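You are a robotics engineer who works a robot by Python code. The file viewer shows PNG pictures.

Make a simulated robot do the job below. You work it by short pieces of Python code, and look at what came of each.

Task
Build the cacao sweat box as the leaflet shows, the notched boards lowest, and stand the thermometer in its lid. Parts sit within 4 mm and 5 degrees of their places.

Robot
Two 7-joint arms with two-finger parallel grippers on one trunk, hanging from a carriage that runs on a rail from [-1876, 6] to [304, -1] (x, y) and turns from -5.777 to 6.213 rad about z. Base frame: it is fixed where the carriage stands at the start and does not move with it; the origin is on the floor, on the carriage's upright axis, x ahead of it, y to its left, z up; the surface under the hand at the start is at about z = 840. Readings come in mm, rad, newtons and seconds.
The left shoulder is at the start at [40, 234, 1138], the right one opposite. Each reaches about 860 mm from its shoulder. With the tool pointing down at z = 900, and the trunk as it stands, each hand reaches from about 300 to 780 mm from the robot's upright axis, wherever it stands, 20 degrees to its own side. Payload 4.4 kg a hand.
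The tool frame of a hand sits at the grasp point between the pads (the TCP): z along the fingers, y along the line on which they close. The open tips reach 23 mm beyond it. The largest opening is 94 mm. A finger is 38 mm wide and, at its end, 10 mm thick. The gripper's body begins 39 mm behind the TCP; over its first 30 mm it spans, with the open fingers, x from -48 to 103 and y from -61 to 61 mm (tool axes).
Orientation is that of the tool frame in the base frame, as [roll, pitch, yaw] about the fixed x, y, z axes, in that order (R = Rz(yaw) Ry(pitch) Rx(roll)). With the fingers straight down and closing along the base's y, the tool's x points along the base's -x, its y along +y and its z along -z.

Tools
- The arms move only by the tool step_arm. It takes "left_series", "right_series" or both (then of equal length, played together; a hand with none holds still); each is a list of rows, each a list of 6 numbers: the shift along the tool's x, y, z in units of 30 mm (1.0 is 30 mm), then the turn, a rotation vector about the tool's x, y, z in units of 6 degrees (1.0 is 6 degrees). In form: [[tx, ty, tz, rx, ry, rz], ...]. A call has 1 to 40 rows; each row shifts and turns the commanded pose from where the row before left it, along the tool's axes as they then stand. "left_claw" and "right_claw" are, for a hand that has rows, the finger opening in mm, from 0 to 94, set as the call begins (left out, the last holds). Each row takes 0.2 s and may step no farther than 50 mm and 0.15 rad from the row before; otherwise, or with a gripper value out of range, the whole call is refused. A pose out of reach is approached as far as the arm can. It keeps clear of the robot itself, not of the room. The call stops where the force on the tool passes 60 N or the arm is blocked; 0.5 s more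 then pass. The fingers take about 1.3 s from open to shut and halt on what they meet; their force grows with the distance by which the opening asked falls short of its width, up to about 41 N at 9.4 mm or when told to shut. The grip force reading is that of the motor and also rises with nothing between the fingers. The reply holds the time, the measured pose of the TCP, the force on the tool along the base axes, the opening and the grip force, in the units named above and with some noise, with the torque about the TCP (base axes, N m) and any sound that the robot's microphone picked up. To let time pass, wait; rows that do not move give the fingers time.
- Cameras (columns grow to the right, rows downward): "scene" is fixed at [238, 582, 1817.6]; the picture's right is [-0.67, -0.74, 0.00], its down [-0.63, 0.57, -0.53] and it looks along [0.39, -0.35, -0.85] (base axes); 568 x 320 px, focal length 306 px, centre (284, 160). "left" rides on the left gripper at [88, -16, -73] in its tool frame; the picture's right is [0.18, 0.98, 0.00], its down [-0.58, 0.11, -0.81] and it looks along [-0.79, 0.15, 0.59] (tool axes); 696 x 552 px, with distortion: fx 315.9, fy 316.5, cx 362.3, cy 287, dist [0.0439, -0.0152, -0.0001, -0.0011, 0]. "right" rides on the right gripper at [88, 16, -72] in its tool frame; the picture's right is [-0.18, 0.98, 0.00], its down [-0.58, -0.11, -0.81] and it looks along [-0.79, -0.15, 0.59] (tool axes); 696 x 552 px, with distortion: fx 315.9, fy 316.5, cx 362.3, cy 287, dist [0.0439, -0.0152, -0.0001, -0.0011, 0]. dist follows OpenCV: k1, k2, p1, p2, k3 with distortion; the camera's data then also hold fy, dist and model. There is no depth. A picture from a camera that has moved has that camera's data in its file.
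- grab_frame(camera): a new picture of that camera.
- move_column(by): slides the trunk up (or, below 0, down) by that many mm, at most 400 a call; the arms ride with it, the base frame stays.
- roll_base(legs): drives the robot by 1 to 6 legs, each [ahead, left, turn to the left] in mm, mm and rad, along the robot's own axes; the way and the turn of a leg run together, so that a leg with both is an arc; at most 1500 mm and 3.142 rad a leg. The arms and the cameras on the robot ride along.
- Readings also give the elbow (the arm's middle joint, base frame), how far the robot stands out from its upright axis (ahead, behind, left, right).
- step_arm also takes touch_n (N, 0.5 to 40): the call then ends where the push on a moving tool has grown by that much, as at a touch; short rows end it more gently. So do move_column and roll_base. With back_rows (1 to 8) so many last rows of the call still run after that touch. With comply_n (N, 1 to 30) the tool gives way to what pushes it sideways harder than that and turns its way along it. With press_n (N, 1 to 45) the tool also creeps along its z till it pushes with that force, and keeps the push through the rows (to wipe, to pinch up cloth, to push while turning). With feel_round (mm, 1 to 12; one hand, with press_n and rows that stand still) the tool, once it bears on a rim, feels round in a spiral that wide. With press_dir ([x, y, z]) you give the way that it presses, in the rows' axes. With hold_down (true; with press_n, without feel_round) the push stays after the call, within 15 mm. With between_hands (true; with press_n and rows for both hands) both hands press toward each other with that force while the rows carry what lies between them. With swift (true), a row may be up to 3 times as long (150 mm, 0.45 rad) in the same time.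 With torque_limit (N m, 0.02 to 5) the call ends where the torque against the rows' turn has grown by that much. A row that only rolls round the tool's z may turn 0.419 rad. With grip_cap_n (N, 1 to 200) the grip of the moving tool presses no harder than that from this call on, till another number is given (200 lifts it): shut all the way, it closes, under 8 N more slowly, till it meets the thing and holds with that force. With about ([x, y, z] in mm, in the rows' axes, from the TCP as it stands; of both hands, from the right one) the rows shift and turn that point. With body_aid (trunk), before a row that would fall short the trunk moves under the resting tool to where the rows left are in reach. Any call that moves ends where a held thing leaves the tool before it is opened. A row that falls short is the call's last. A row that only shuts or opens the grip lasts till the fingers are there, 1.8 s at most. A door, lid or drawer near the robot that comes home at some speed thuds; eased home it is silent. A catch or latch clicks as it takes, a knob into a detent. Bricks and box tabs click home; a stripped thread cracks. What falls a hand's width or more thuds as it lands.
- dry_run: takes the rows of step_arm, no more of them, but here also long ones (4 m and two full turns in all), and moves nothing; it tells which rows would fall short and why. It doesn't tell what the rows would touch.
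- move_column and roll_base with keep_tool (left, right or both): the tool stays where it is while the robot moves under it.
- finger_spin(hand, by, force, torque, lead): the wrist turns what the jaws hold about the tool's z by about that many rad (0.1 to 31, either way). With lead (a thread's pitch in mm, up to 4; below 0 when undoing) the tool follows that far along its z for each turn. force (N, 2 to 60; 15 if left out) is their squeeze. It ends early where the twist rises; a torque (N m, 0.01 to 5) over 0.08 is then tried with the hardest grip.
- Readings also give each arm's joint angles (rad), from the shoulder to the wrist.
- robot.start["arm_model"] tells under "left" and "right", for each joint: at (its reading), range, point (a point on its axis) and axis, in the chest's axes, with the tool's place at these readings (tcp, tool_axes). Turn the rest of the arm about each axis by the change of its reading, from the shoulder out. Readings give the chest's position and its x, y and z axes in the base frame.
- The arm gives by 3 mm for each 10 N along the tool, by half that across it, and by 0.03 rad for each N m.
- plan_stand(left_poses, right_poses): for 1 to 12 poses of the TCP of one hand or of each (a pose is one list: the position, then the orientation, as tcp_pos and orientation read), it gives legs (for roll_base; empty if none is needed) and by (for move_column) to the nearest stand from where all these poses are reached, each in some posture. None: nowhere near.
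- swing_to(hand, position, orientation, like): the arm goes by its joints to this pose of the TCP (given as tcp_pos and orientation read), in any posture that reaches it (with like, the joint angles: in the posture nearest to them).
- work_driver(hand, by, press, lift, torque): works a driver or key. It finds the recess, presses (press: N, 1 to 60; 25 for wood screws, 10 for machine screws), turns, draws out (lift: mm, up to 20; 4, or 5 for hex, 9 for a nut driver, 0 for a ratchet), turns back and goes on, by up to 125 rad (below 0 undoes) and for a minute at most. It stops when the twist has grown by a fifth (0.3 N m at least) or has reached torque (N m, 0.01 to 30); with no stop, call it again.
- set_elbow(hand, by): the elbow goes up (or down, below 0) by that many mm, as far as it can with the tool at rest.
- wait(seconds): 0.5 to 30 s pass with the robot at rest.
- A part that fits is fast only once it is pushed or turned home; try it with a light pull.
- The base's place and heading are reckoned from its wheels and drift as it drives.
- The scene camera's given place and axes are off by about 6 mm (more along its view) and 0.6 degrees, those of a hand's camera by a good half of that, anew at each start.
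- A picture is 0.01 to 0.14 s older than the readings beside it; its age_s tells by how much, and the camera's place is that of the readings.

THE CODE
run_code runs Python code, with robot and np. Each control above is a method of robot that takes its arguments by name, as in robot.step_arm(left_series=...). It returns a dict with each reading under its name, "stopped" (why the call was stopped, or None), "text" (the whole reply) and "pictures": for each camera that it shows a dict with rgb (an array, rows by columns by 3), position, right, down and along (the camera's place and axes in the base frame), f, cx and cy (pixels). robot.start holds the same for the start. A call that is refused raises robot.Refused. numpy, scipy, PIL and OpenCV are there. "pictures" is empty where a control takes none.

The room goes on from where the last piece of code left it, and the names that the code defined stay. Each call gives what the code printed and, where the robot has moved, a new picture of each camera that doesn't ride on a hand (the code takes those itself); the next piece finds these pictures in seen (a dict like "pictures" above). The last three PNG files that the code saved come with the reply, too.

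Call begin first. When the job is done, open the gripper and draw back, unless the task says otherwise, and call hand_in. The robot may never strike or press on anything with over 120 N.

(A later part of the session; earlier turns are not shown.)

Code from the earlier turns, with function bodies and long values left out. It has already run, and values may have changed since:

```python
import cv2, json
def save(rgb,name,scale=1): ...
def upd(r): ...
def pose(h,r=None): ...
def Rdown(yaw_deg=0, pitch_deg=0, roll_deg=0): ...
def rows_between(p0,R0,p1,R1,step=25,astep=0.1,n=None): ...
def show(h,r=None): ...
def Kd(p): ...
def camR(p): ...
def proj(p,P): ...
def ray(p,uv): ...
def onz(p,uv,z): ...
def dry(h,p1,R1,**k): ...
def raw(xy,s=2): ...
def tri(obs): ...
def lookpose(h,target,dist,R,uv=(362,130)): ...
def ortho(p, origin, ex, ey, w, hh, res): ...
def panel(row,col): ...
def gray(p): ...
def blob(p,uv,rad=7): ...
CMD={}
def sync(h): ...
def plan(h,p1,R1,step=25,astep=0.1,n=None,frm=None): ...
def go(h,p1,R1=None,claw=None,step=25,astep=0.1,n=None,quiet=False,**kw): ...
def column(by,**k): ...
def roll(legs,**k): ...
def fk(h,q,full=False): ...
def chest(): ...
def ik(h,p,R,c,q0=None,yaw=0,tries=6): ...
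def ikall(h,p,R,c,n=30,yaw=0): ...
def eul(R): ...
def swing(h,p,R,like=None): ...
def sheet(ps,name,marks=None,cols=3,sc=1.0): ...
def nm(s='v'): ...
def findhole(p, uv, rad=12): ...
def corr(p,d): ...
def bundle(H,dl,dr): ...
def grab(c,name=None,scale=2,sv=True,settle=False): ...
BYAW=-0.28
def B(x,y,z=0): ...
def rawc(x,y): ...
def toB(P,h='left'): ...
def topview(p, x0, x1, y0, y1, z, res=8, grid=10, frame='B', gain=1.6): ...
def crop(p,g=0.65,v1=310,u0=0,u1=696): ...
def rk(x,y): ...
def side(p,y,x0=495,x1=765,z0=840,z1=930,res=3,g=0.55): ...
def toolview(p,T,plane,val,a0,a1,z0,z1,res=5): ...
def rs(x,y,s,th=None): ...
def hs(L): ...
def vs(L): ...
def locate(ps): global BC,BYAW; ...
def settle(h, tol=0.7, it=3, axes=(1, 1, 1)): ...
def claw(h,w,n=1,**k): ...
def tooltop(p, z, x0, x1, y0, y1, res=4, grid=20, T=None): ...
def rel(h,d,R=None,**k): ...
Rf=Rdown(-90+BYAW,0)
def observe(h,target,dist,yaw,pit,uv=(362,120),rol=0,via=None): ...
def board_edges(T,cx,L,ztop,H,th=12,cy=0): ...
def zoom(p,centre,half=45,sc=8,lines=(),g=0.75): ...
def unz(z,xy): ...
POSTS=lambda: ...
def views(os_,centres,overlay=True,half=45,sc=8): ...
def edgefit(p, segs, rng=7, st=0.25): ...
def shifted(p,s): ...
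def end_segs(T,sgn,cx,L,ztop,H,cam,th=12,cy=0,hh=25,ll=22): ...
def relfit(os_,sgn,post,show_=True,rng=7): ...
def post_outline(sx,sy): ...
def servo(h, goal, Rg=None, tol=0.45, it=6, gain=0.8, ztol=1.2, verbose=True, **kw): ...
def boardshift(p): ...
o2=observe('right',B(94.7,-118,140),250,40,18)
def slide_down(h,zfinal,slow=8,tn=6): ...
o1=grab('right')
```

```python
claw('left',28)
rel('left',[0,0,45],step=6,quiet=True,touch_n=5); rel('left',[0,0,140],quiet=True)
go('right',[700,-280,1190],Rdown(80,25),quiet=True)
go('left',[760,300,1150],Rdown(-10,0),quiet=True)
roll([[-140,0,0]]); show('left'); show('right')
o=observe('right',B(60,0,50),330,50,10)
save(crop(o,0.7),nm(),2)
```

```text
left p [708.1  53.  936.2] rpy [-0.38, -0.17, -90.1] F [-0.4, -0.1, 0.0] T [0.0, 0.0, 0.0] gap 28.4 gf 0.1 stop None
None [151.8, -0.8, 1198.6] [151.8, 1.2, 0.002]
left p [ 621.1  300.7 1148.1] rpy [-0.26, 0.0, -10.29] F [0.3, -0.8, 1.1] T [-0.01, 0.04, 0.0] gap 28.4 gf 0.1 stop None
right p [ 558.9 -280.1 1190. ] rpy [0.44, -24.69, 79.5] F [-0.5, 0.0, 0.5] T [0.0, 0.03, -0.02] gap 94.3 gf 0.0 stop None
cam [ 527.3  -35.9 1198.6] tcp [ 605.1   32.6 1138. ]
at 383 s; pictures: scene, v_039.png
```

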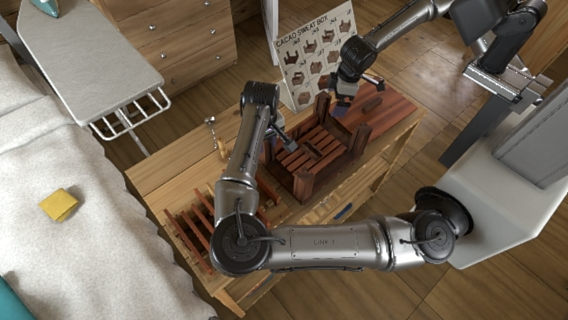

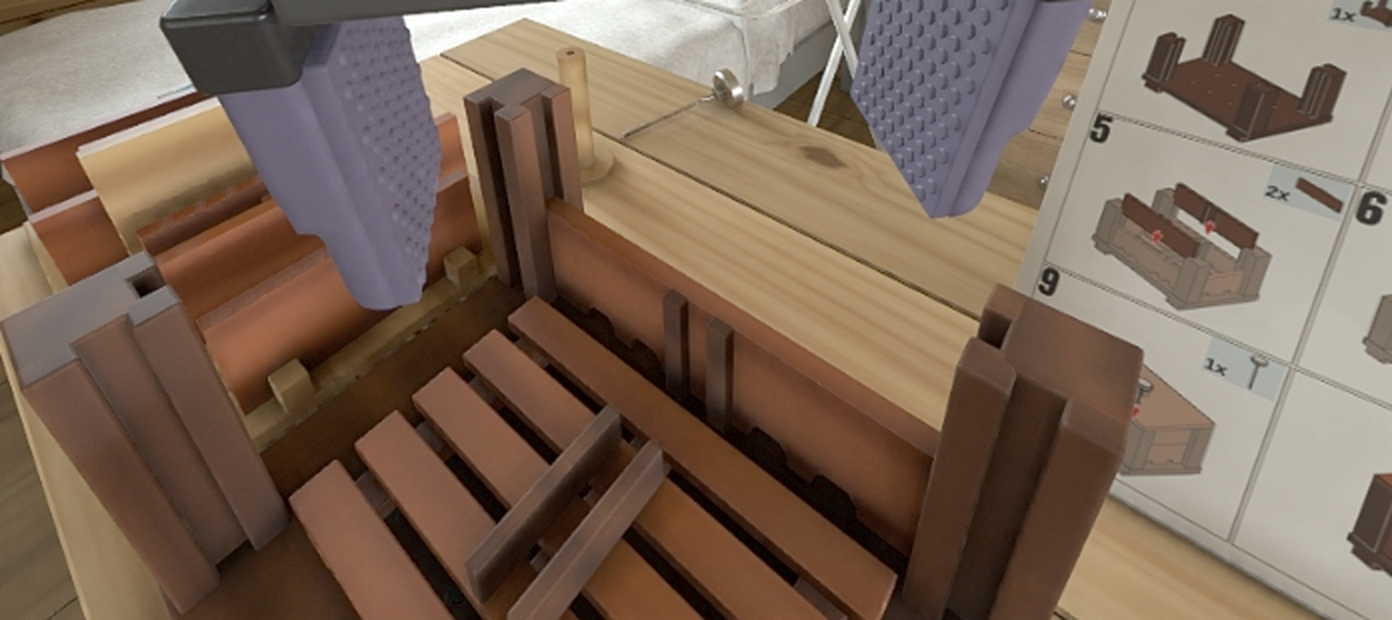

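```python
go('right',[600,-200,1190],Rdown(80,20),quiet=True)
Rl=Rdown(-8,-28)
a=observe('left',[630,351,870],310,-8,-28,(362,105)); b=observe('left',[630,462,900],300,-8,-28,(362,105))
ims=[topview(a,540,760,290,410,868,4,frame='W',gain=1.6),topview(b,540,760,410,520,970,4,frame='W',gain=1.2),topview(b,540,760,370,520,920,4,frame='W',gain=1.6)]
save(hs(ims),nm())
```

```text
cam [ 650.7  326.7 1180. ] tcp [ 696.1  334.6 1070.8]
cam [ 650.   437.3 1197.3] tcp [ 695.4  446.5 1090.8]
at 389 s; pictures: scene, v_040.png
```

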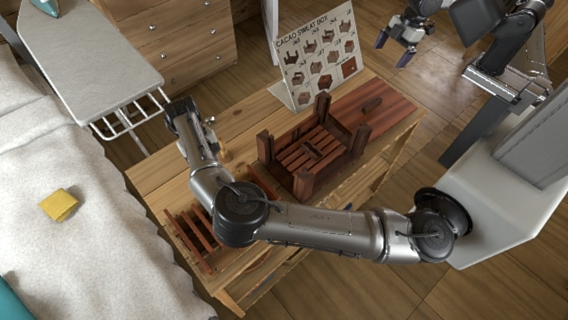

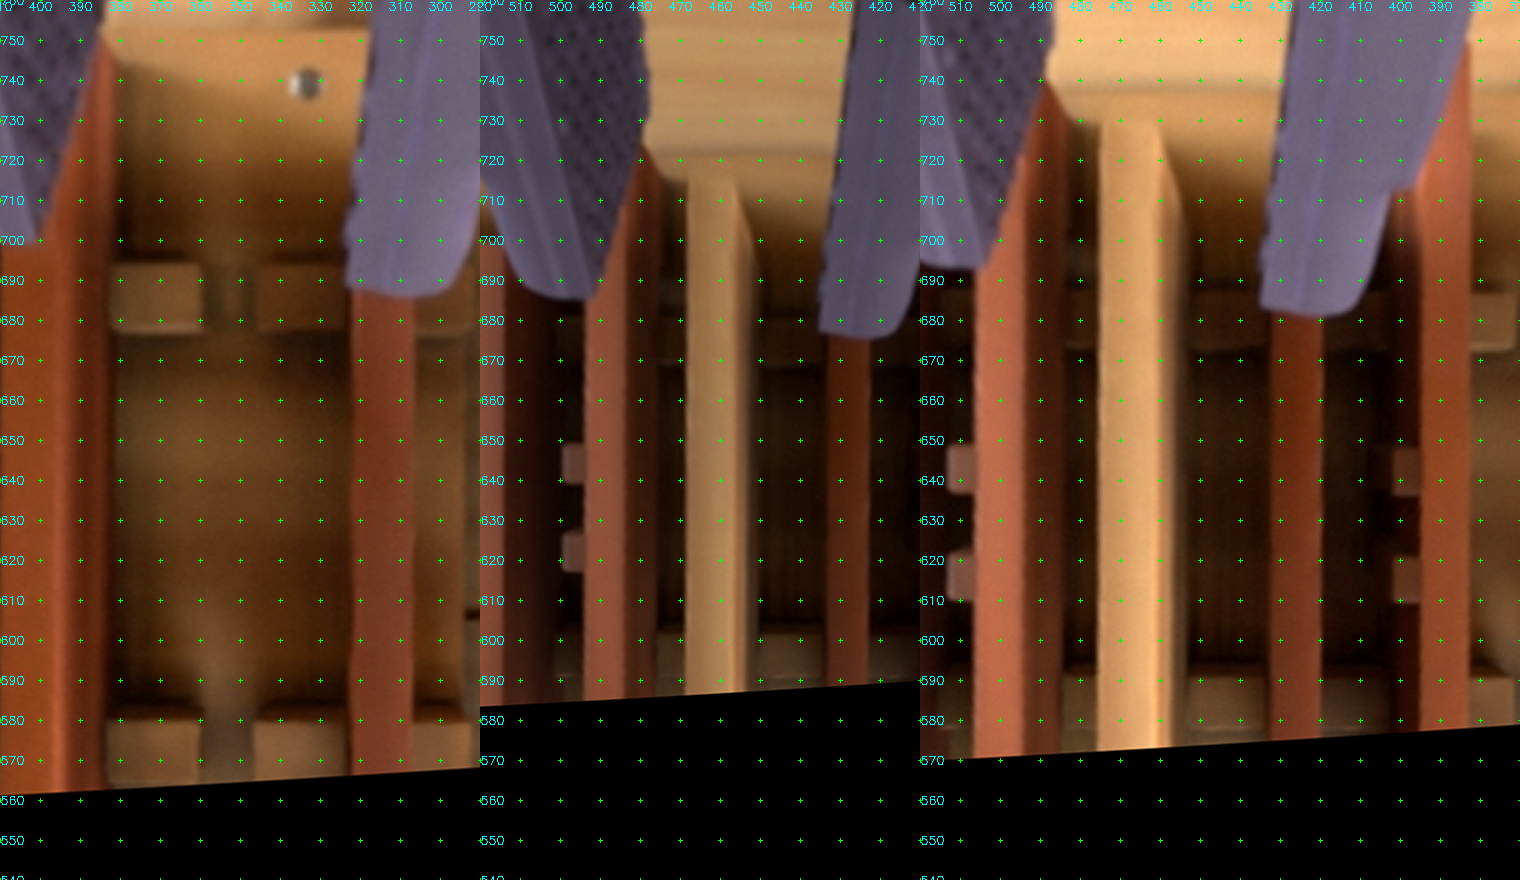

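```python
Rk=Rdown(-0.3,0)
go('left',[674.5,500,1030],Rk,claw=26,quiet=True)
go('left',[674.5,500,958],Rk,step=8,touch_n=3); upd(robot.wait(seconds=0.5))
p=grab('left'); save(hs([cv2.resize(crop(p,0.7,u0=150,u1=570),None,fx=2.5,fy=2.5,interpolation=cv2.INTER_CUBIC),topview(p,610,760,465,535,920,5.5,frame='W',gain=1.5)]),nm())
```

```text
left p [672.  500.1 957.8] rpy [0.21, 0.11, -0.38] F [-0.7, -0.1, 0.1] T [0.03, 0.0, -0.01] gap 26.6 gf 0.1 stop None
at 395 s; pictures: scene, v_041.png
```

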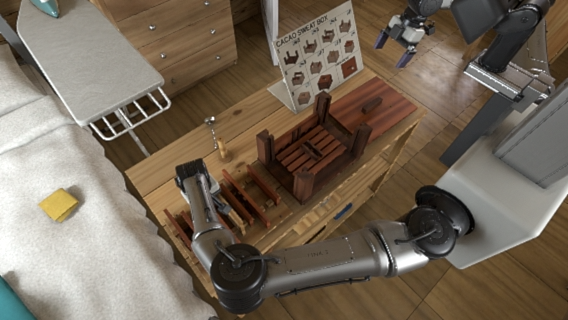

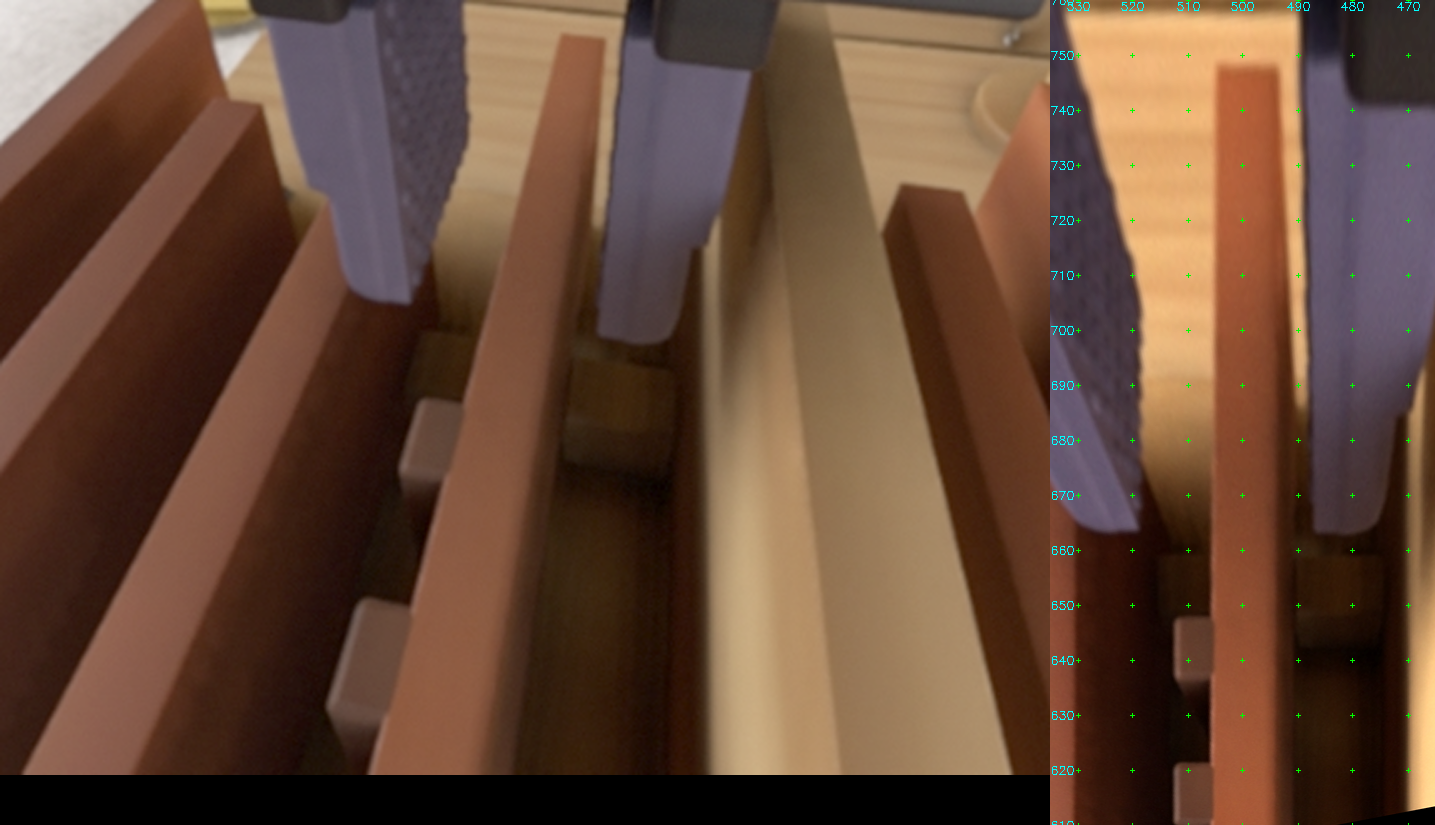

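```python
r=rel('left',[1.5,0,-16],step=3,touch_n=2)
r=rel('left',[0,0,-12],step=1.5,touch_n=2)
r=upd(robot.wait(seconds=0.5)); show('left'); print(r['left_mean force'])
```

```text
left p [674.2 501.7 940.1] rpy [0.32, 0.11, -0.32] F [-0.2, 0.4, -0.3] T [-0.01, -0.02, -0.03] gap 26.6 gf 0.1 stop None
left p [673.7 502.9 929.3] rpy [0.32, 0.06, -0.32] F [-0.8, -0.2, 0.4] T [0.0, -0.02, 0.01] gap 26.6 gf 0.1 stop None
left p [673.7 502.7 929.4] rpy [0.32, 0.06, -0.32] F [-0.7, 0.0, 1.0] T [0.01, 0.02, 0.07] gap 26.6 gf 0.1 stop None
[0.23, -0.1, -0.04]
at 399 s; pictures: scene
```

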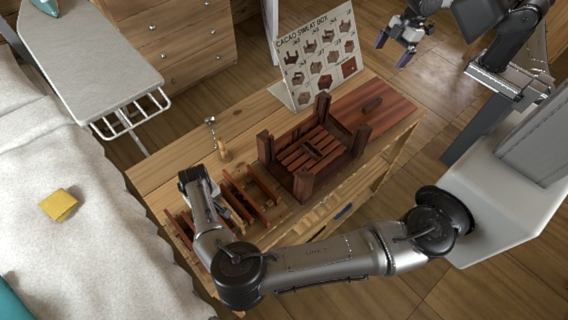

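```python
r=rel('left',[0.5,-2.7,-2.5],step=1,touch_n=2)
r=upd(robot.wait(seconds=0.5)); show('left'); print(r['left_mean force'])
p=grab('left'); save(hs([cv2.resize(crop(p,0.7,v1=350,u0=150,u1=570),None,fx=2.3,fy=2.3,interpolation=cv2.INTER_CUBIC),topview(p,610,760,465,535,920,5.5,frame='W',gain=1.5)]),nm())
```

```text
** not at goal: stopped in row 4 (left hand): the force on the tool changed by as much as was asked; the commanded pose now lies on the row's line, as far along as the tool got []
left p [675.3 500.3 927.8] rpy [0.21, 0.06, -0.32] F [-0.7, 0.9, 0.9] T [0.01, -0.01, 0.0] gap 26.6 gf 0.1 stop stopped in row 4 (left hand): the force on the tool changed by as much as was asked; the commanded pose now lies on the row's line, as far along as the tool got
left p [675.4 500.2 927.8] rpy [0.32, 0.06, -0.32] F [-0.3, -0.6, -0.5] T [-0.01, 0.01, 0.01] gap 26.6 gf 0.0 stop None
[-0.04, 0.07, -0.01]
at 401 s; pictures: scene, v_042.png
```

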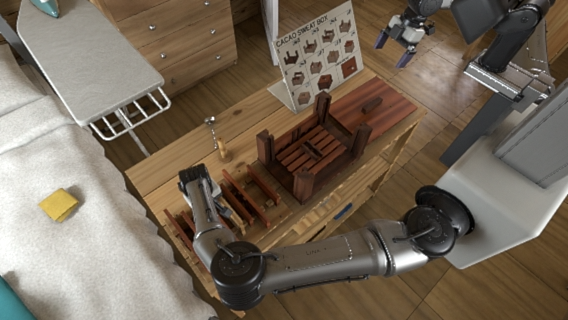

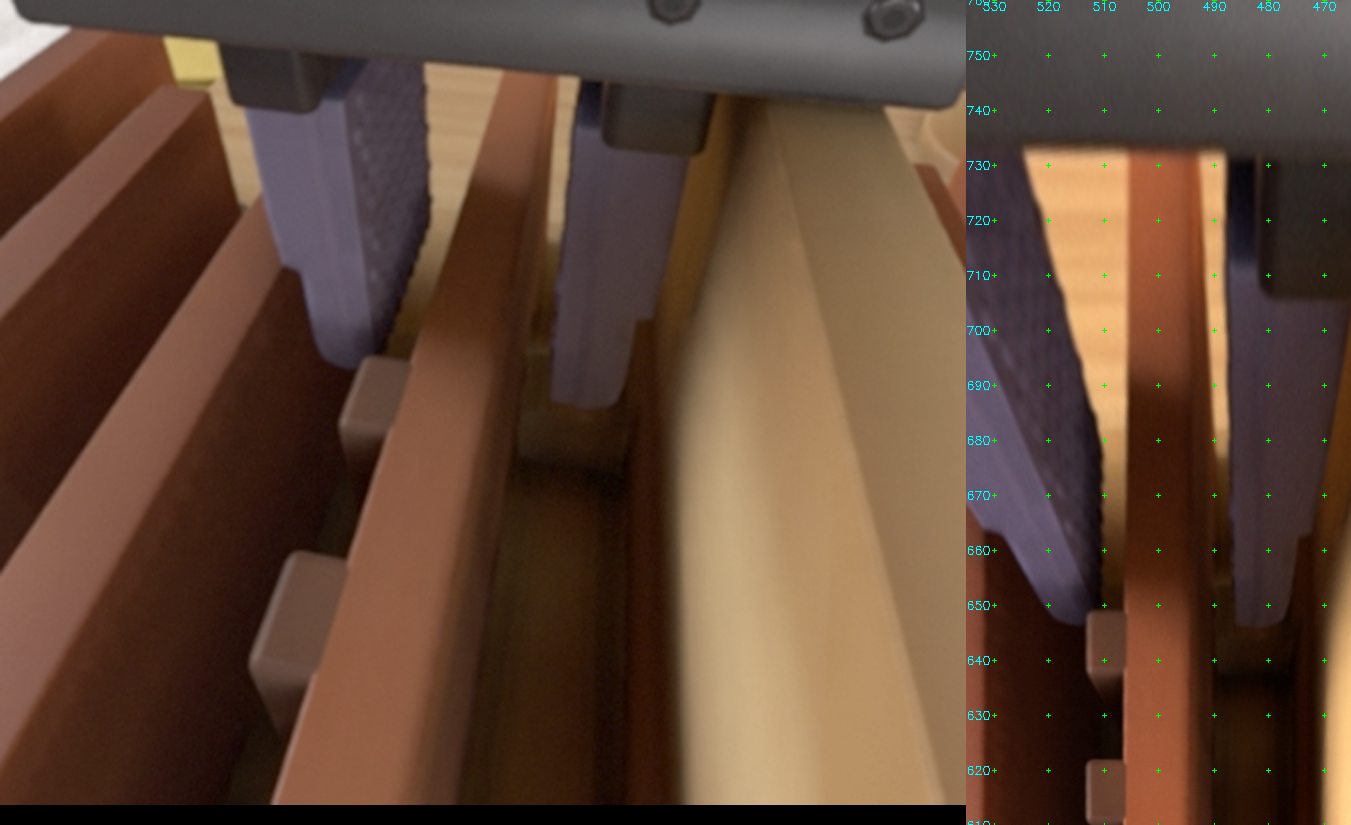

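```python
claw('left',0); r=upd(robot.wait(seconds=0.5)); show('left'); Tg=pose('left'); print(r['left_mean force'])
pg=grab('left')
r=rel('left',[0,0,25],step=4,touch_n=8)
if not r['stopped']:
    rel('left',[0,0,160],step=15)
    r=upd(robot.wait(seconds=1)); print(r['left_mean force'])
p=grab('left')
save(hs([tooltop(pg,7.8,-60,75,-25,25,6,10),tooltop(p,7.8,-60,75,-25,25,6,10)]),nm())
```

```text
left p [675.4 500.2 927.8] rpy [0.21, 0.06, -0.15] F [0.5, -0.3, -1.1] T [-0.02, -0.02, 0.0] gap 11.2 gf 41.5 stop None
left p [675.4 500.2 927.8] rpy [0.21, 0.06, -0.15] F [0.2, 0.9, 0.6] T [-0.03, 0.01, 0.03] gap 11.2 gf 40.9 stop None
[0.33, -0.2, 0.34]
left p [675.2 499.6 954.4] rpy [0.21, -0.06, -0.09] F [-0.3, 0.9, -0.9] T [-0.01, -0.03, 0.0] gap 11.2 gf 41.0 stop None
left p [ 674.2  500.6 1112.6] rpy [0.21, -0.06, -0.09] F [0.8, 0.5, -0.5] T [0.02, -0.03, 0.01] gap 11.2 gf 41.2 stop None
[-0.04, 0.02, -1.3]
at 407 s; pictures: scene, v_043.png
```

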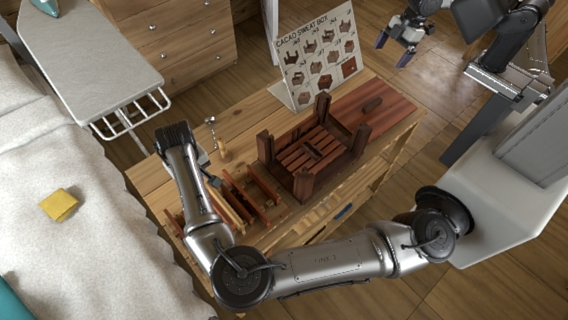

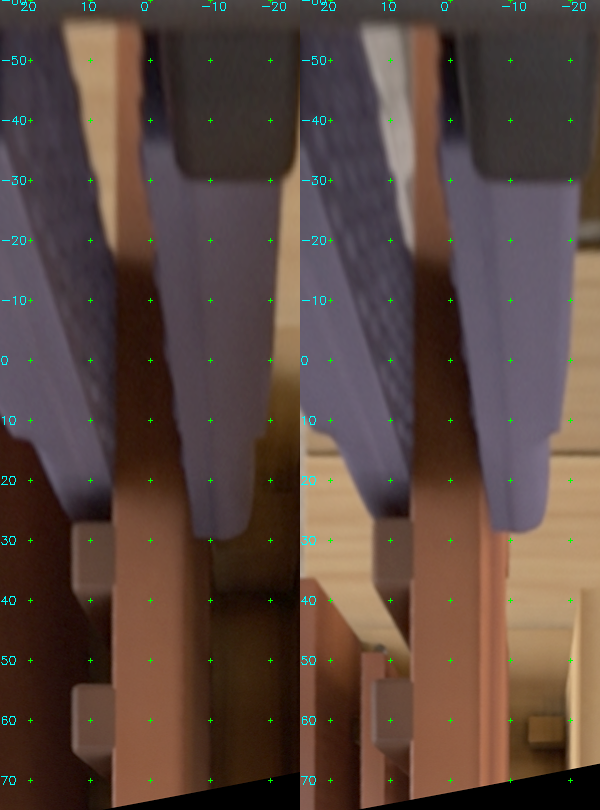

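```python
held=dict(cx=45.6,L=240,ztop=7.8,H=68)
go('right',[600,-250,1190],Rdown(90,20),quiet=True)
go('left',[620,300,1130],Rdown(-40,0),step=18,astep=0.07,quiet=True)
tg=B(-94.9,-45.6,0); tg[2]=1130
dry('left',tg,Rf)
go('left',tg,Rf,step=15,astep=0.07)
tg[2]=1101; go('left',tg,Rf,step=5,touch_n=3)
o2=observe('right',B(-94.9,-118,140),260,140,18)
o1=observe('right',B(-94.9,-118,140),230,95,30)
E=relfit([o for o in (o1,o2) if o],-1,(-1,-1)); show('left')
if o2: save(crop(o2,0.7),nm(),2)
```

```text
every row is in reach
left p [ 520.1   52.1 1132.2] rpy [0.15, -0.11, -90.05] F [-0.9, -0.2, -0.6] T [-0.08, -0.02, -0.01] gap 11.2 gf 41.0 stop None
left p [ 516.5   53.1 1103.2] rpy [0.15, -0.23, -90.05] F [-0.4, 0.1, -0.6] T [-0.12, -0.02, -0.02] gap 11.2 gf 41.7 stop None
cam [ 641.9 -154.4 1208.1] tcp [ 572.1  -70.8 1162.2]
cam [ 515.2 -216.  1150.4] tcp [ 522.6  -97.8 1126.6]
shifts [ 0.8 -2.5] [-1.5 -3. ]
shifts [ 0.2 -2.2] [ 0.  -2.8]
model end [ -96.4 -120.3  151.1] corr [ 0.7 -0.9 -1.5] => end in box frame [ -95.7 -121.2  149.7] res px [ 0.1  0.1 -0.  -0.2]
left p [ 516.5   53.1 1103.3] rpy [0.15, -0.11, -90.05] F [0.4, -0.3, -1.7] T [-0.06, 0.03, -0.02] gap 11.2 gf 41.4 stop None
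at 422 s; pictures: scene, v_044.png, v_045.png
```

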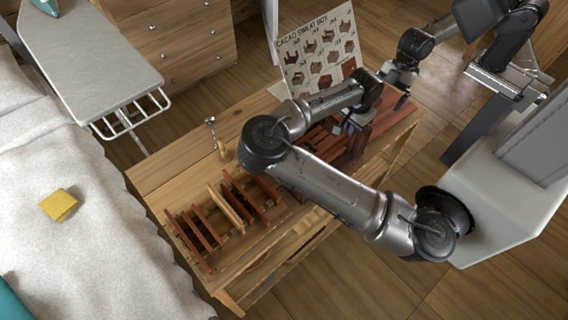

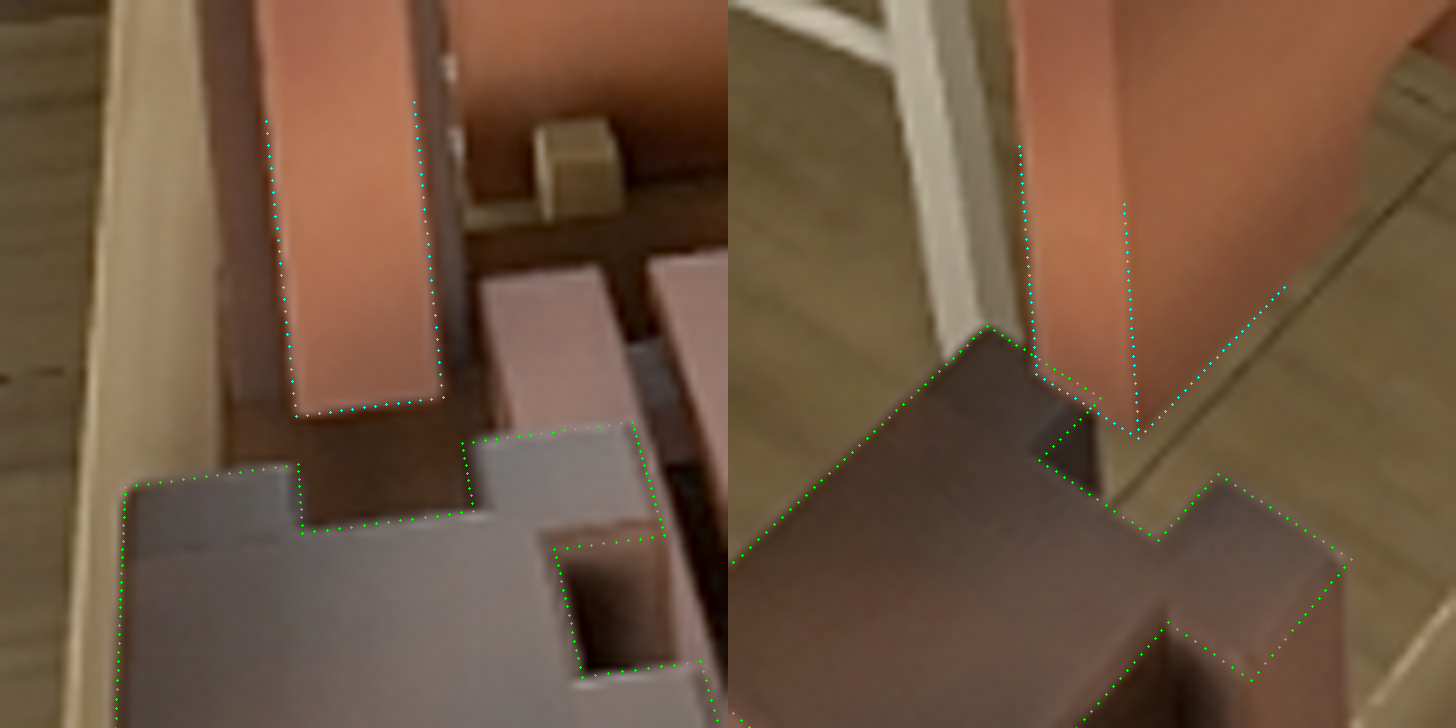

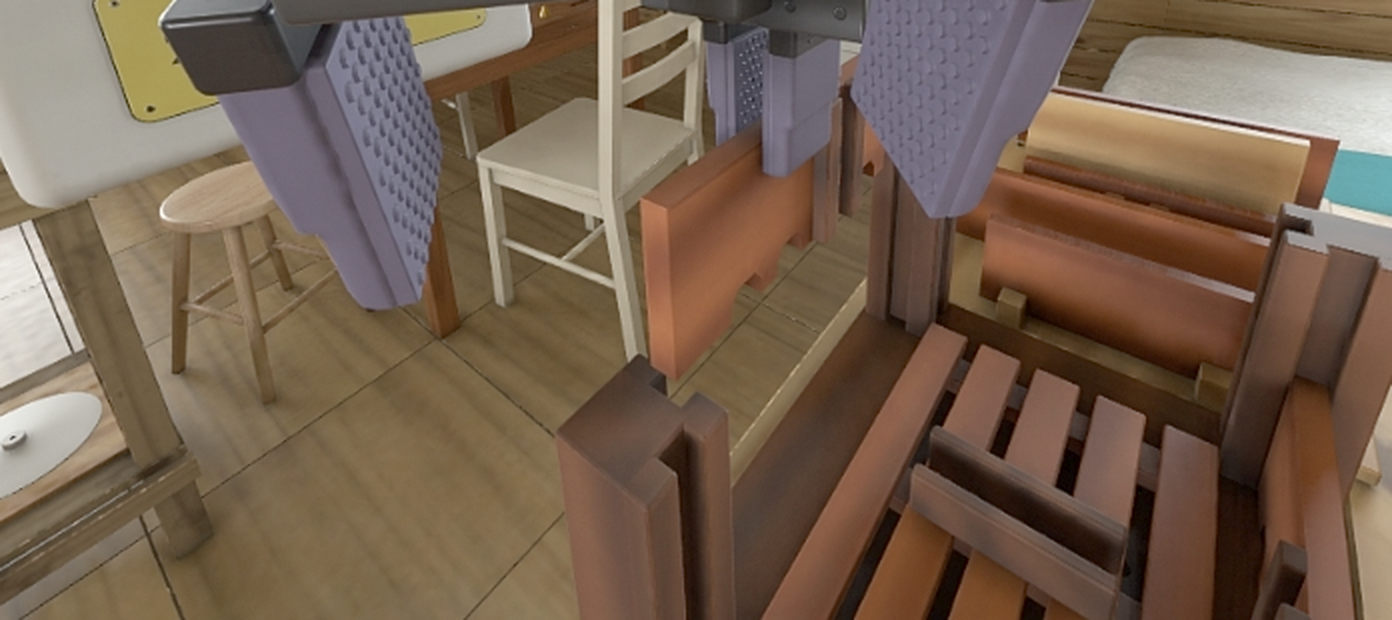

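```python
print(CMD['left'][0])
Rf2=Rdown(-90.45,0)
rel('left',[0.3,1.2,-3],Rf2,step=2,touch_n=2.5)
r=rel('left',[0,0,-22],step=2,touch_n=2.5)
upd(robot.wait(seconds=0.5)); show('left')
o1=grab('right'); o1['other']=pose('left'); save(zoom(o1,B(-94.7,-118,150),80,5)[0],nm())
```

```text
[ 518.4   53.2 1101. ]
left p [ 518.2   56.1 1101.2] rpy [0.15, -0.11, -90.05] F [-0.2, -1.4, -1.3] T [-0.05, -0.01, 0.03] gap 11.2 gf 41.3 stop None
left p [ 519.2   53.4 1078.6] rpy [0.03, -0.23, -90.05] F [0.2, 0.0, -0.9] T [-0.04, -0.02, 0.02] gap 11.2 gf 41.0 stop None
left p [ 519.2   53.4 1078.3] rpy [0.15, -0.11, -90.05] F [-1.0, 0.7, -0.7] T [-0.08, 0.05, -0.02] gap 11.2 gf 41.1 stop None
at 427 s; pictures: scene, v_046.png
```

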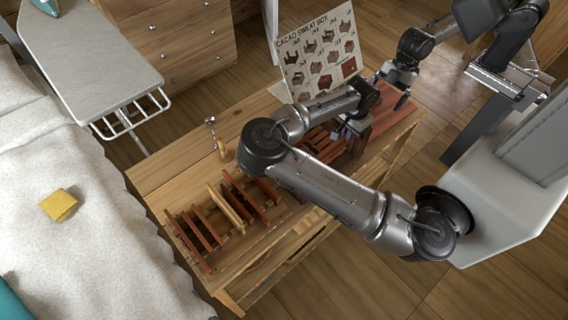

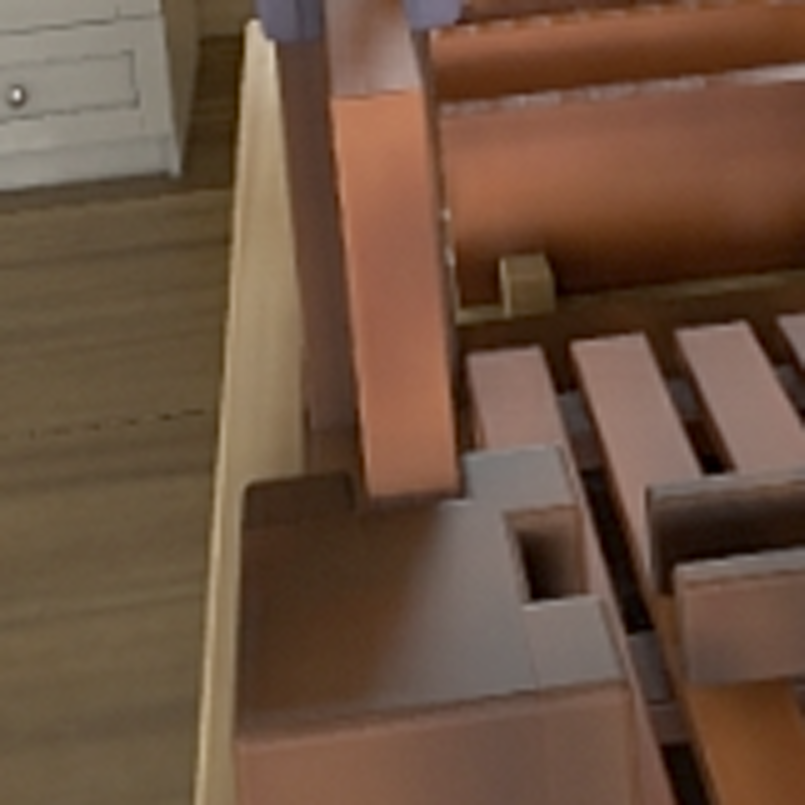

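```python
dry('left',CMD['left'][0]+[0,0,-130],CMD['left'][1])
ok=slide_down('left',952.2)
```

```text
every row is in reach
left p [519.6  54.1 962.8] rpy [0.03, -0.23, -90.16] F [-1.7, -0.9, 0.3] T [-0.06, 0.03, -0.12] gap 11.2 gf 40.8 stop None
left p [518.6  55.3 960.3] rpy [0.03, -0.11, -90.05] F [-0.9, -0.5, -0.6] T [-0.05, 0.02, -0.03] gap 11.2 gf 40.9 stop None
** not at goal: stopped in row 5 (left hand): the force on the tool changed by as much as was asked; the commanded pose now lies on the row's line, as far along as the tool got []
left p [518.3  55.1 954.3] rpy [-0.03, 0.06, -90.27] F [0.4, -0.3, 0.5] T [0.07, -0.02, -0.01] gap 11.2 gf 40.8 stop None
[0.26, -0.13, 0.19]
at 436 s; pictures: scene
```

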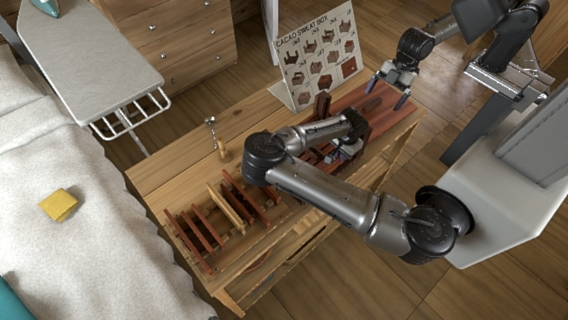

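```python
claw('left',28)
rel('left',[0,0,35],step=6,quiet=True,touch_n=5); rel('left',[0,0,140],quiet=True)
go('right',[600,-250,1190],Rdown(90,20),quiet=True)
go('left',[620,330,1130],Rdown(-30,0),quiet=True)
def rackview(y,ztop=920,z=965,R=None,x=622,w=26):
    go('left',[x,y,1060],R,claw=w,quiet=True)
    go('left',[x,y,z],R,step=8,touch_n=3); upd(robot.wait(seconds=0.5))
    p=grab('left'); save(hs([cv2.resize(crop(p,0.7,u0=150,u1=570),None,fx=2.4,fy=2.4,interpolation=cv2.INTER_CUBIC),topview(p,535,765,y-40,y+40,ztop,4.5,frame='W',gain=1.5)]),nm()); return p
Rs=Rdown(-0.4,-12)
p=rackview(573.5,R=Rs)
```

```text
left p [518.3  55.1 954.3] rpy [-0.03, 0.06, -90.27] F [-0.4, -1.0, 0.6] T [-0.02, -0.02, -0.01] gap 28.2 gf 0.0 stop None
left p [622.4 572.4 964.6] rpy [-0.26, 12.26, -0.44] F [-0.1, -0.5, -0.4] T [-0.02, 0.02, 0.01] gap 26.1 gf 0.0 stop None
at 452 s; pictures: scene, v_047.png
```

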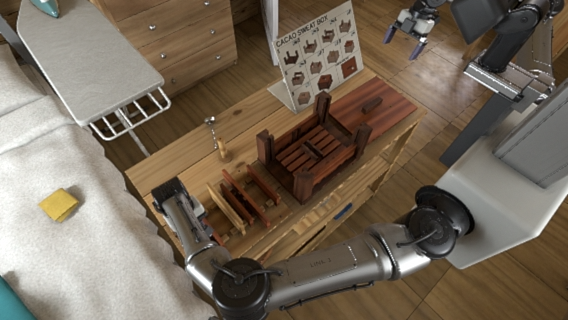

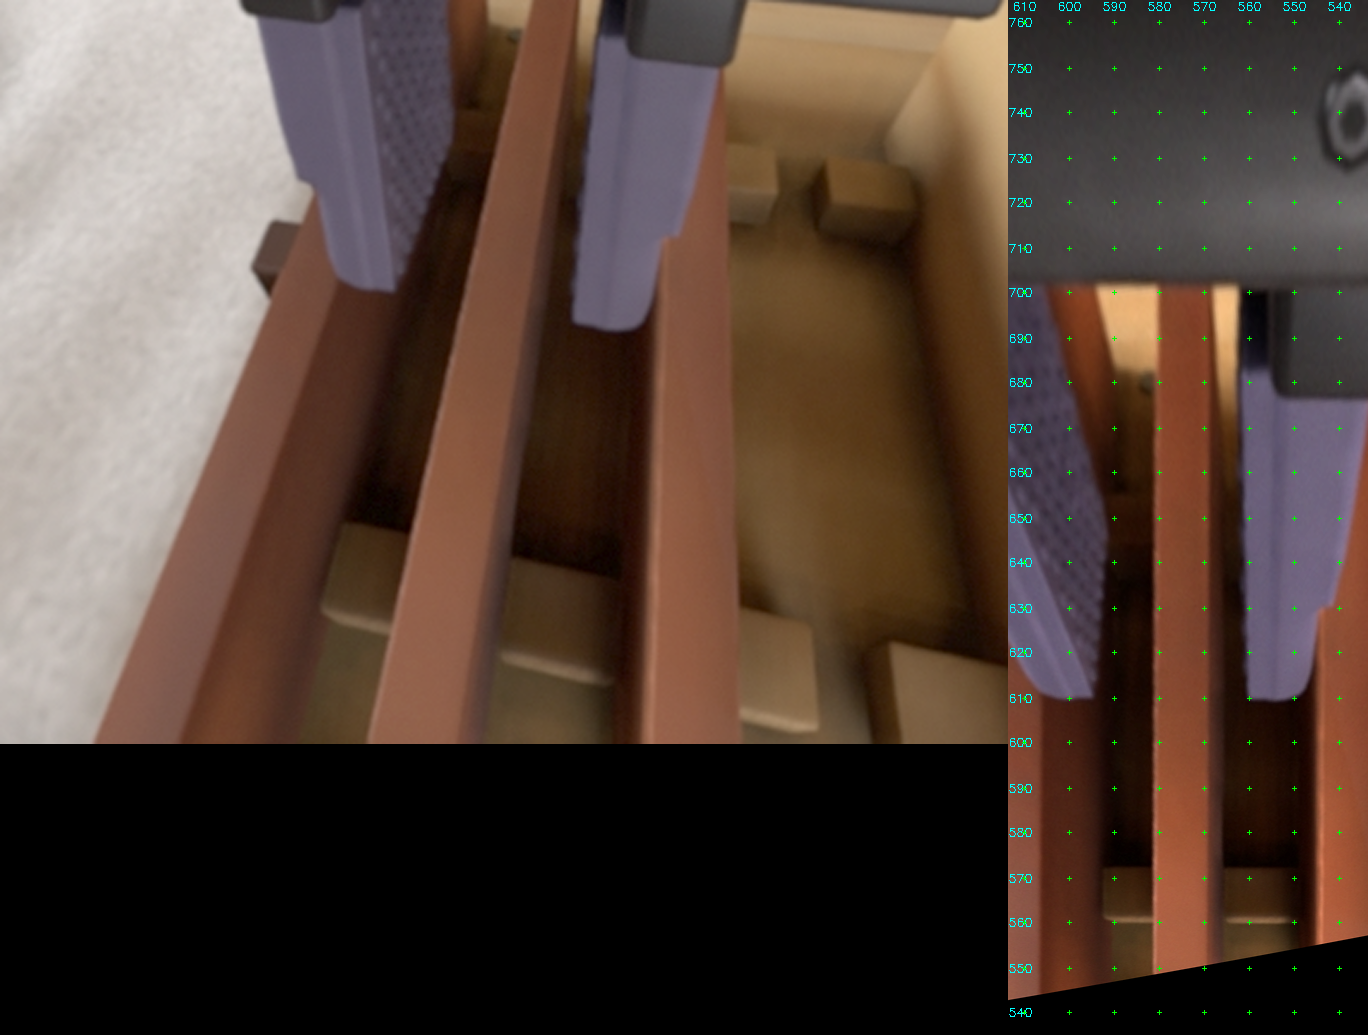

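```python
def vt(T):
    t,R=T; return (t+R@HD[0],R@HD[1])
def sethold(Tg,top_centre,yaw,L,H):
    global held,HD
    t,R=Tg; HD=(R.T@(np.array(top_centre,float)-t),R.T@Rdown(yaw,0)); held=dict(cx=0,L=L,ztop=0,H=H)
def tool_for(top_centre,yaw):
    R=Rdown(yaw,0)@HD[1].T; return np.array(top_centre,float)-R@HD[0],R
def observe(h,target,dist,yaw,pit,uv=(362,120),rol=0):
    R=Rdown(yaw,pit,rol); tt=lookpose(h,target,dist,R,uv)
    d=robot.dry_run(**{h+'_series':plan(h,tt,R)[:40]})
    if 'every row' not in d['text']: print(tt,d['text']); return None
    go(h,tt,R,quiet=True); upd(robot.wait(seconds=0.5)); p=grab(h); p['other']=vt(pose('left' if h=='right' else 'right')); print('cam',p['position'],'tcp',tt); return p
def pick(y,z,R,x=622,lift=185):
    go('left',[x,y,z+12],R,step=4,touch_n=3,quiet=True)
    r=go('left',[x,y,z],R,step=2,touch_n=2); upd(robot.wait(seconds=0.5))
    if r['stopped'] and pose('left')[0][2]>z+6: return None
    e=y-pose('left')[0][1]
    if abs(e)>1.6: rel('left',[0,e,0],step=2,touch_n=4)
    claw('left',0); r=upd(robot.wait(seconds=0.5)); Tg=pose('left'); print(r['left_mean force'])
    r=rel('left',[0,0,25],step=4,touch_n=8,quiet=True)
    if r['stopped']: return None
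    rel('left',[0,0,lift-25],step=15); r=upd(robot.wait(seconds=1)); print(r['left_mean force'])
    return Tg
Tg=pick(575,920,Rs)
```

```text
left p [622.6 575.9 920. ] rpy [-0.26, 12.26, -0.44] F [-0.3, -0.2, -0.3] T [-0.01, -0.01, 0.01] gap 26.1 gf 0.1 stop None
left p [622.6 575.9 920.1] rpy [-0.26, 12.26, -0.44] F [0.2, 0.0, -0.1] T [-0.01, 0.01, 0.03] gap 11.3 gf 40.9 stop None
[0.43, 0.16, -0.22]
left p [ 624.4  573.3 1102.2] rpy [-0.26, 12.15, -0.49] F [0.5, 0.3, -1.3] T [0.02, -0.02, 0.0] gap 11.3 gf 40.9 stop None
[-0.02, 0.18, -0.75]
at 463 s; pictures: scene
```

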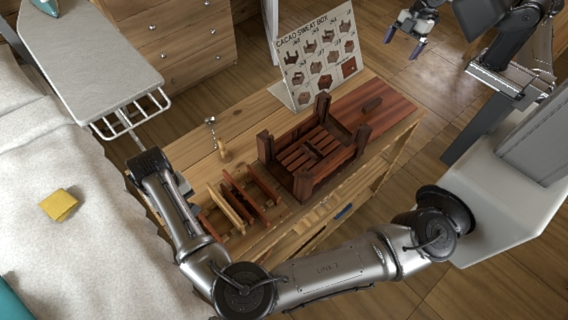

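```python
sethold(Tg,[630,Tg[0][1],920],-0.44,160,68)
go('right',[620,-300,1170],Rdown(90,30),quiet=True)
tg,Rt=tool_for(B(0,-134.3,140+8+68),BYAW)
go('left',[620,250,1125],Rt,step=18,quiet=True)
dry('left',tg+[0,0,30],Rt); go('left',tg+[0,0,30],Rt,step=18,quiet=True); go('left',tg,Rt,step=5,touch_n=3)
o1=observe('right',B(0,-134,140),300,97,38)
save(crop(o1,0.7),nm(),2)
```

```text
every row is in reach
left p [ 607.3  -35.1 1092.4] rpy [-0.44, 12.2, -0.21] F [1.4, 0.2, -0.8] T [-0.04, 0.02, 0.0] gap 11.3 gf 40.9 stop None
cam [ 620.5 -311.6 1154.3] tcp [ 623.9 -191.1 1145.7]
at 476 s; pictures: scene, v_048.png
```

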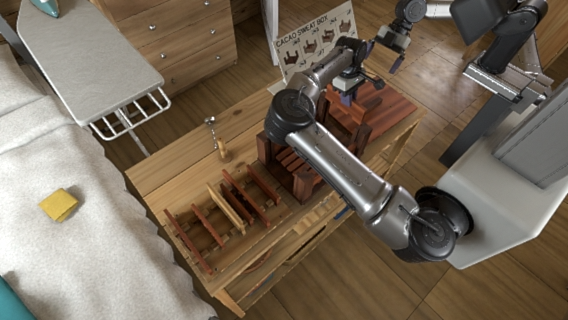

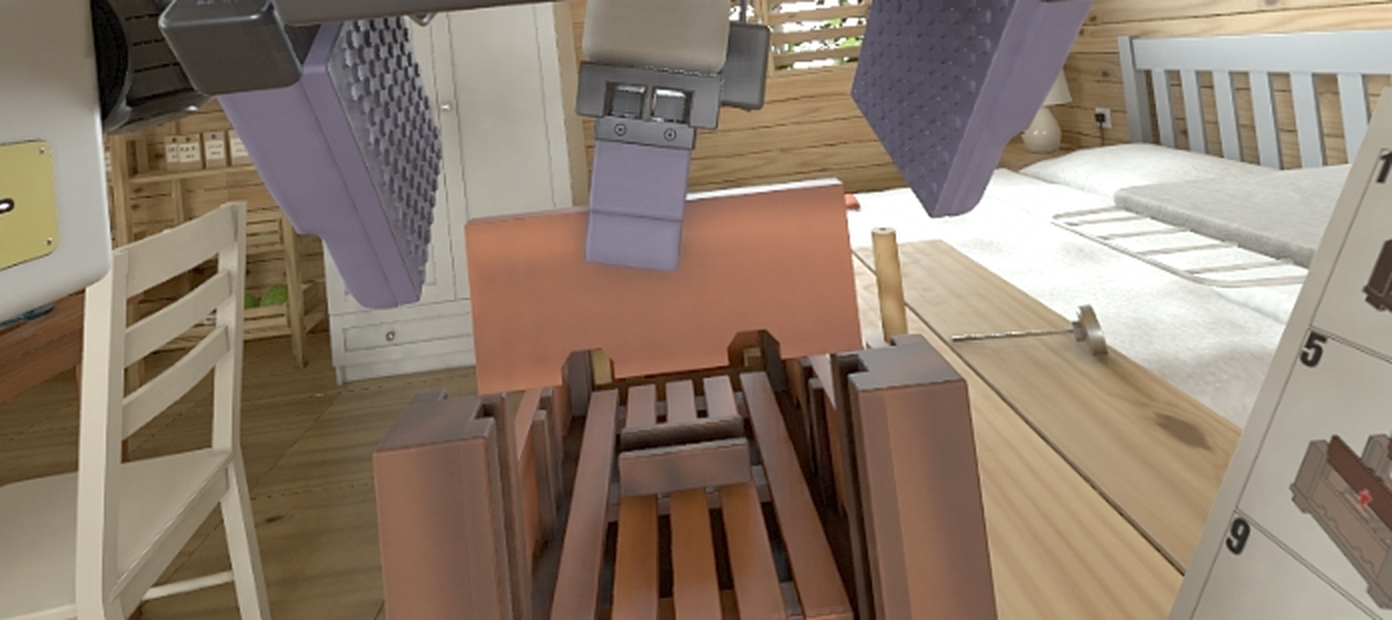

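```python
o2=observe('right',B(78,-134,140),270,145,25)
E1=relfit([o1,o2],-1,(1,-1))
go('right',[620,-220,1170],Rdown(97,30),quiet=True)
o3=observe('right',B(-78,-134,140),300,55,30)
if o3: E2=relfit([o1,o3],1,(-1,-1))
show('left'); print(CMD['left'][0])
```

```text
cam [ 851.8 -177.1 1194.6] tcp [ 769.2  -97.7 1158.4]
shifts [0.5 0. ] [-0.8 -2.2]
shifts [ 1.  -0.5] [-0.2  0. ]
model end [  82.  -133.7  148.3] corr [-0.1  0.2 -1.1] => end in box frame [  82.  -133.4  147.2] res px [ 0.7  1.  -0.  -1.1]
[ 450.3 -142.3 1166.1] right hand would fall short: row 7, 8 (row 7: joint 4 at its end (1 is at the shoulder); short by 16.0 mm and 0.07 rad; the last pose is in reach with the trunk moved by -100.0 mm; with body_aid the robot looks for a place from which the rows are in reach)
left p [ 607.3  -35.1 1092.7] rpy [-0.49, 12.2, -0.21] F [-0.2, 0.0, -0.7] T [0.0, -0.01, 0.01] gap 11.3 gf 41.1 stop None
[ 605.4  -36.  1092.5]
at 481 s; pictures: scene, v_049.png
```

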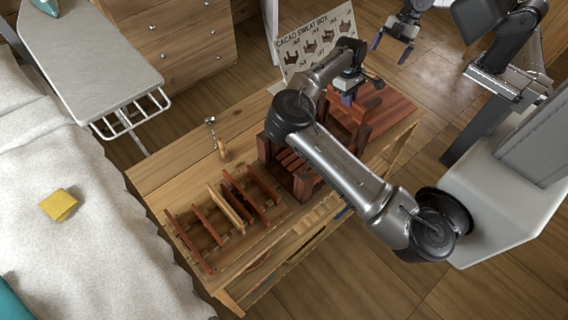

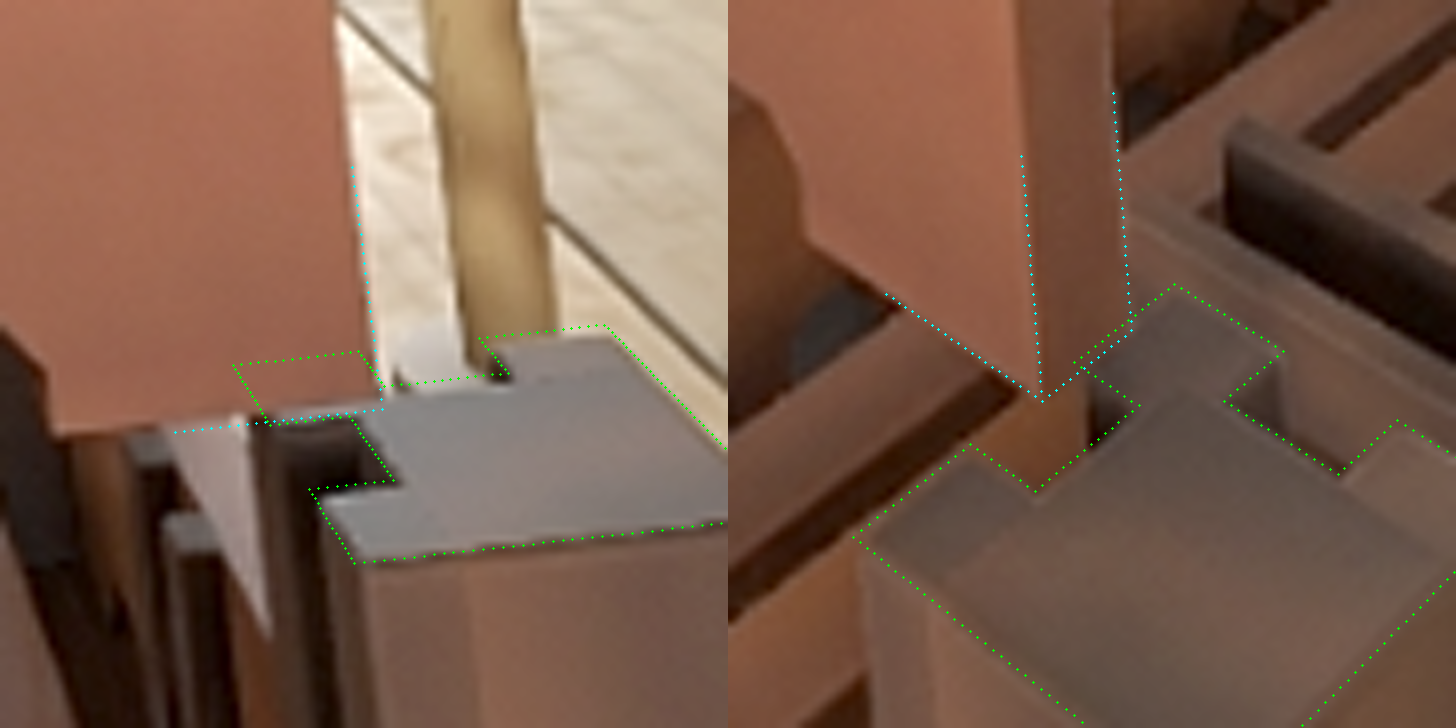

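```python
o1=observe('right',B(0,-134,110),330,97,38)
r=rel('left',[0,0,-24],step=2,touch_n=2.5)
upd(robot.wait(seconds=0.5)); show('left')
save(crop(grab('right'),0.7),nm(),2)
```

```text
cam [ 621.7 -339.4 1135.9] tcp [ 624.8 -218.  1129.1]
** not at goal: stopped in row 7 (left hand): the force on the tool changed by as much as was asked; the commanded pose now lies on the row's line, as far along as the tool got []
left p [ 607.8  -36.  1083.2] rpy [-0.49, 12.2, -0.21] F [0.2, 0.4, 0.1] T [0.02, 0.01, -0.04] gap 11.3 gf 40.7 stop stopped in row 7 (left hand): the force on the tool changed by as much as was asked; the commanded pose now lies on the row's line, as far along as the tool got
left p [ 607.8  -36.  1083.2] rpy [-0.49, 12.2, -0.21] F [-0.1, -0.5, -1.1] T [0.02, 0.01, -0.03] gap 11.3 gf 40.8 stop None
at 485 s; pictures: scene, v_050.png
```

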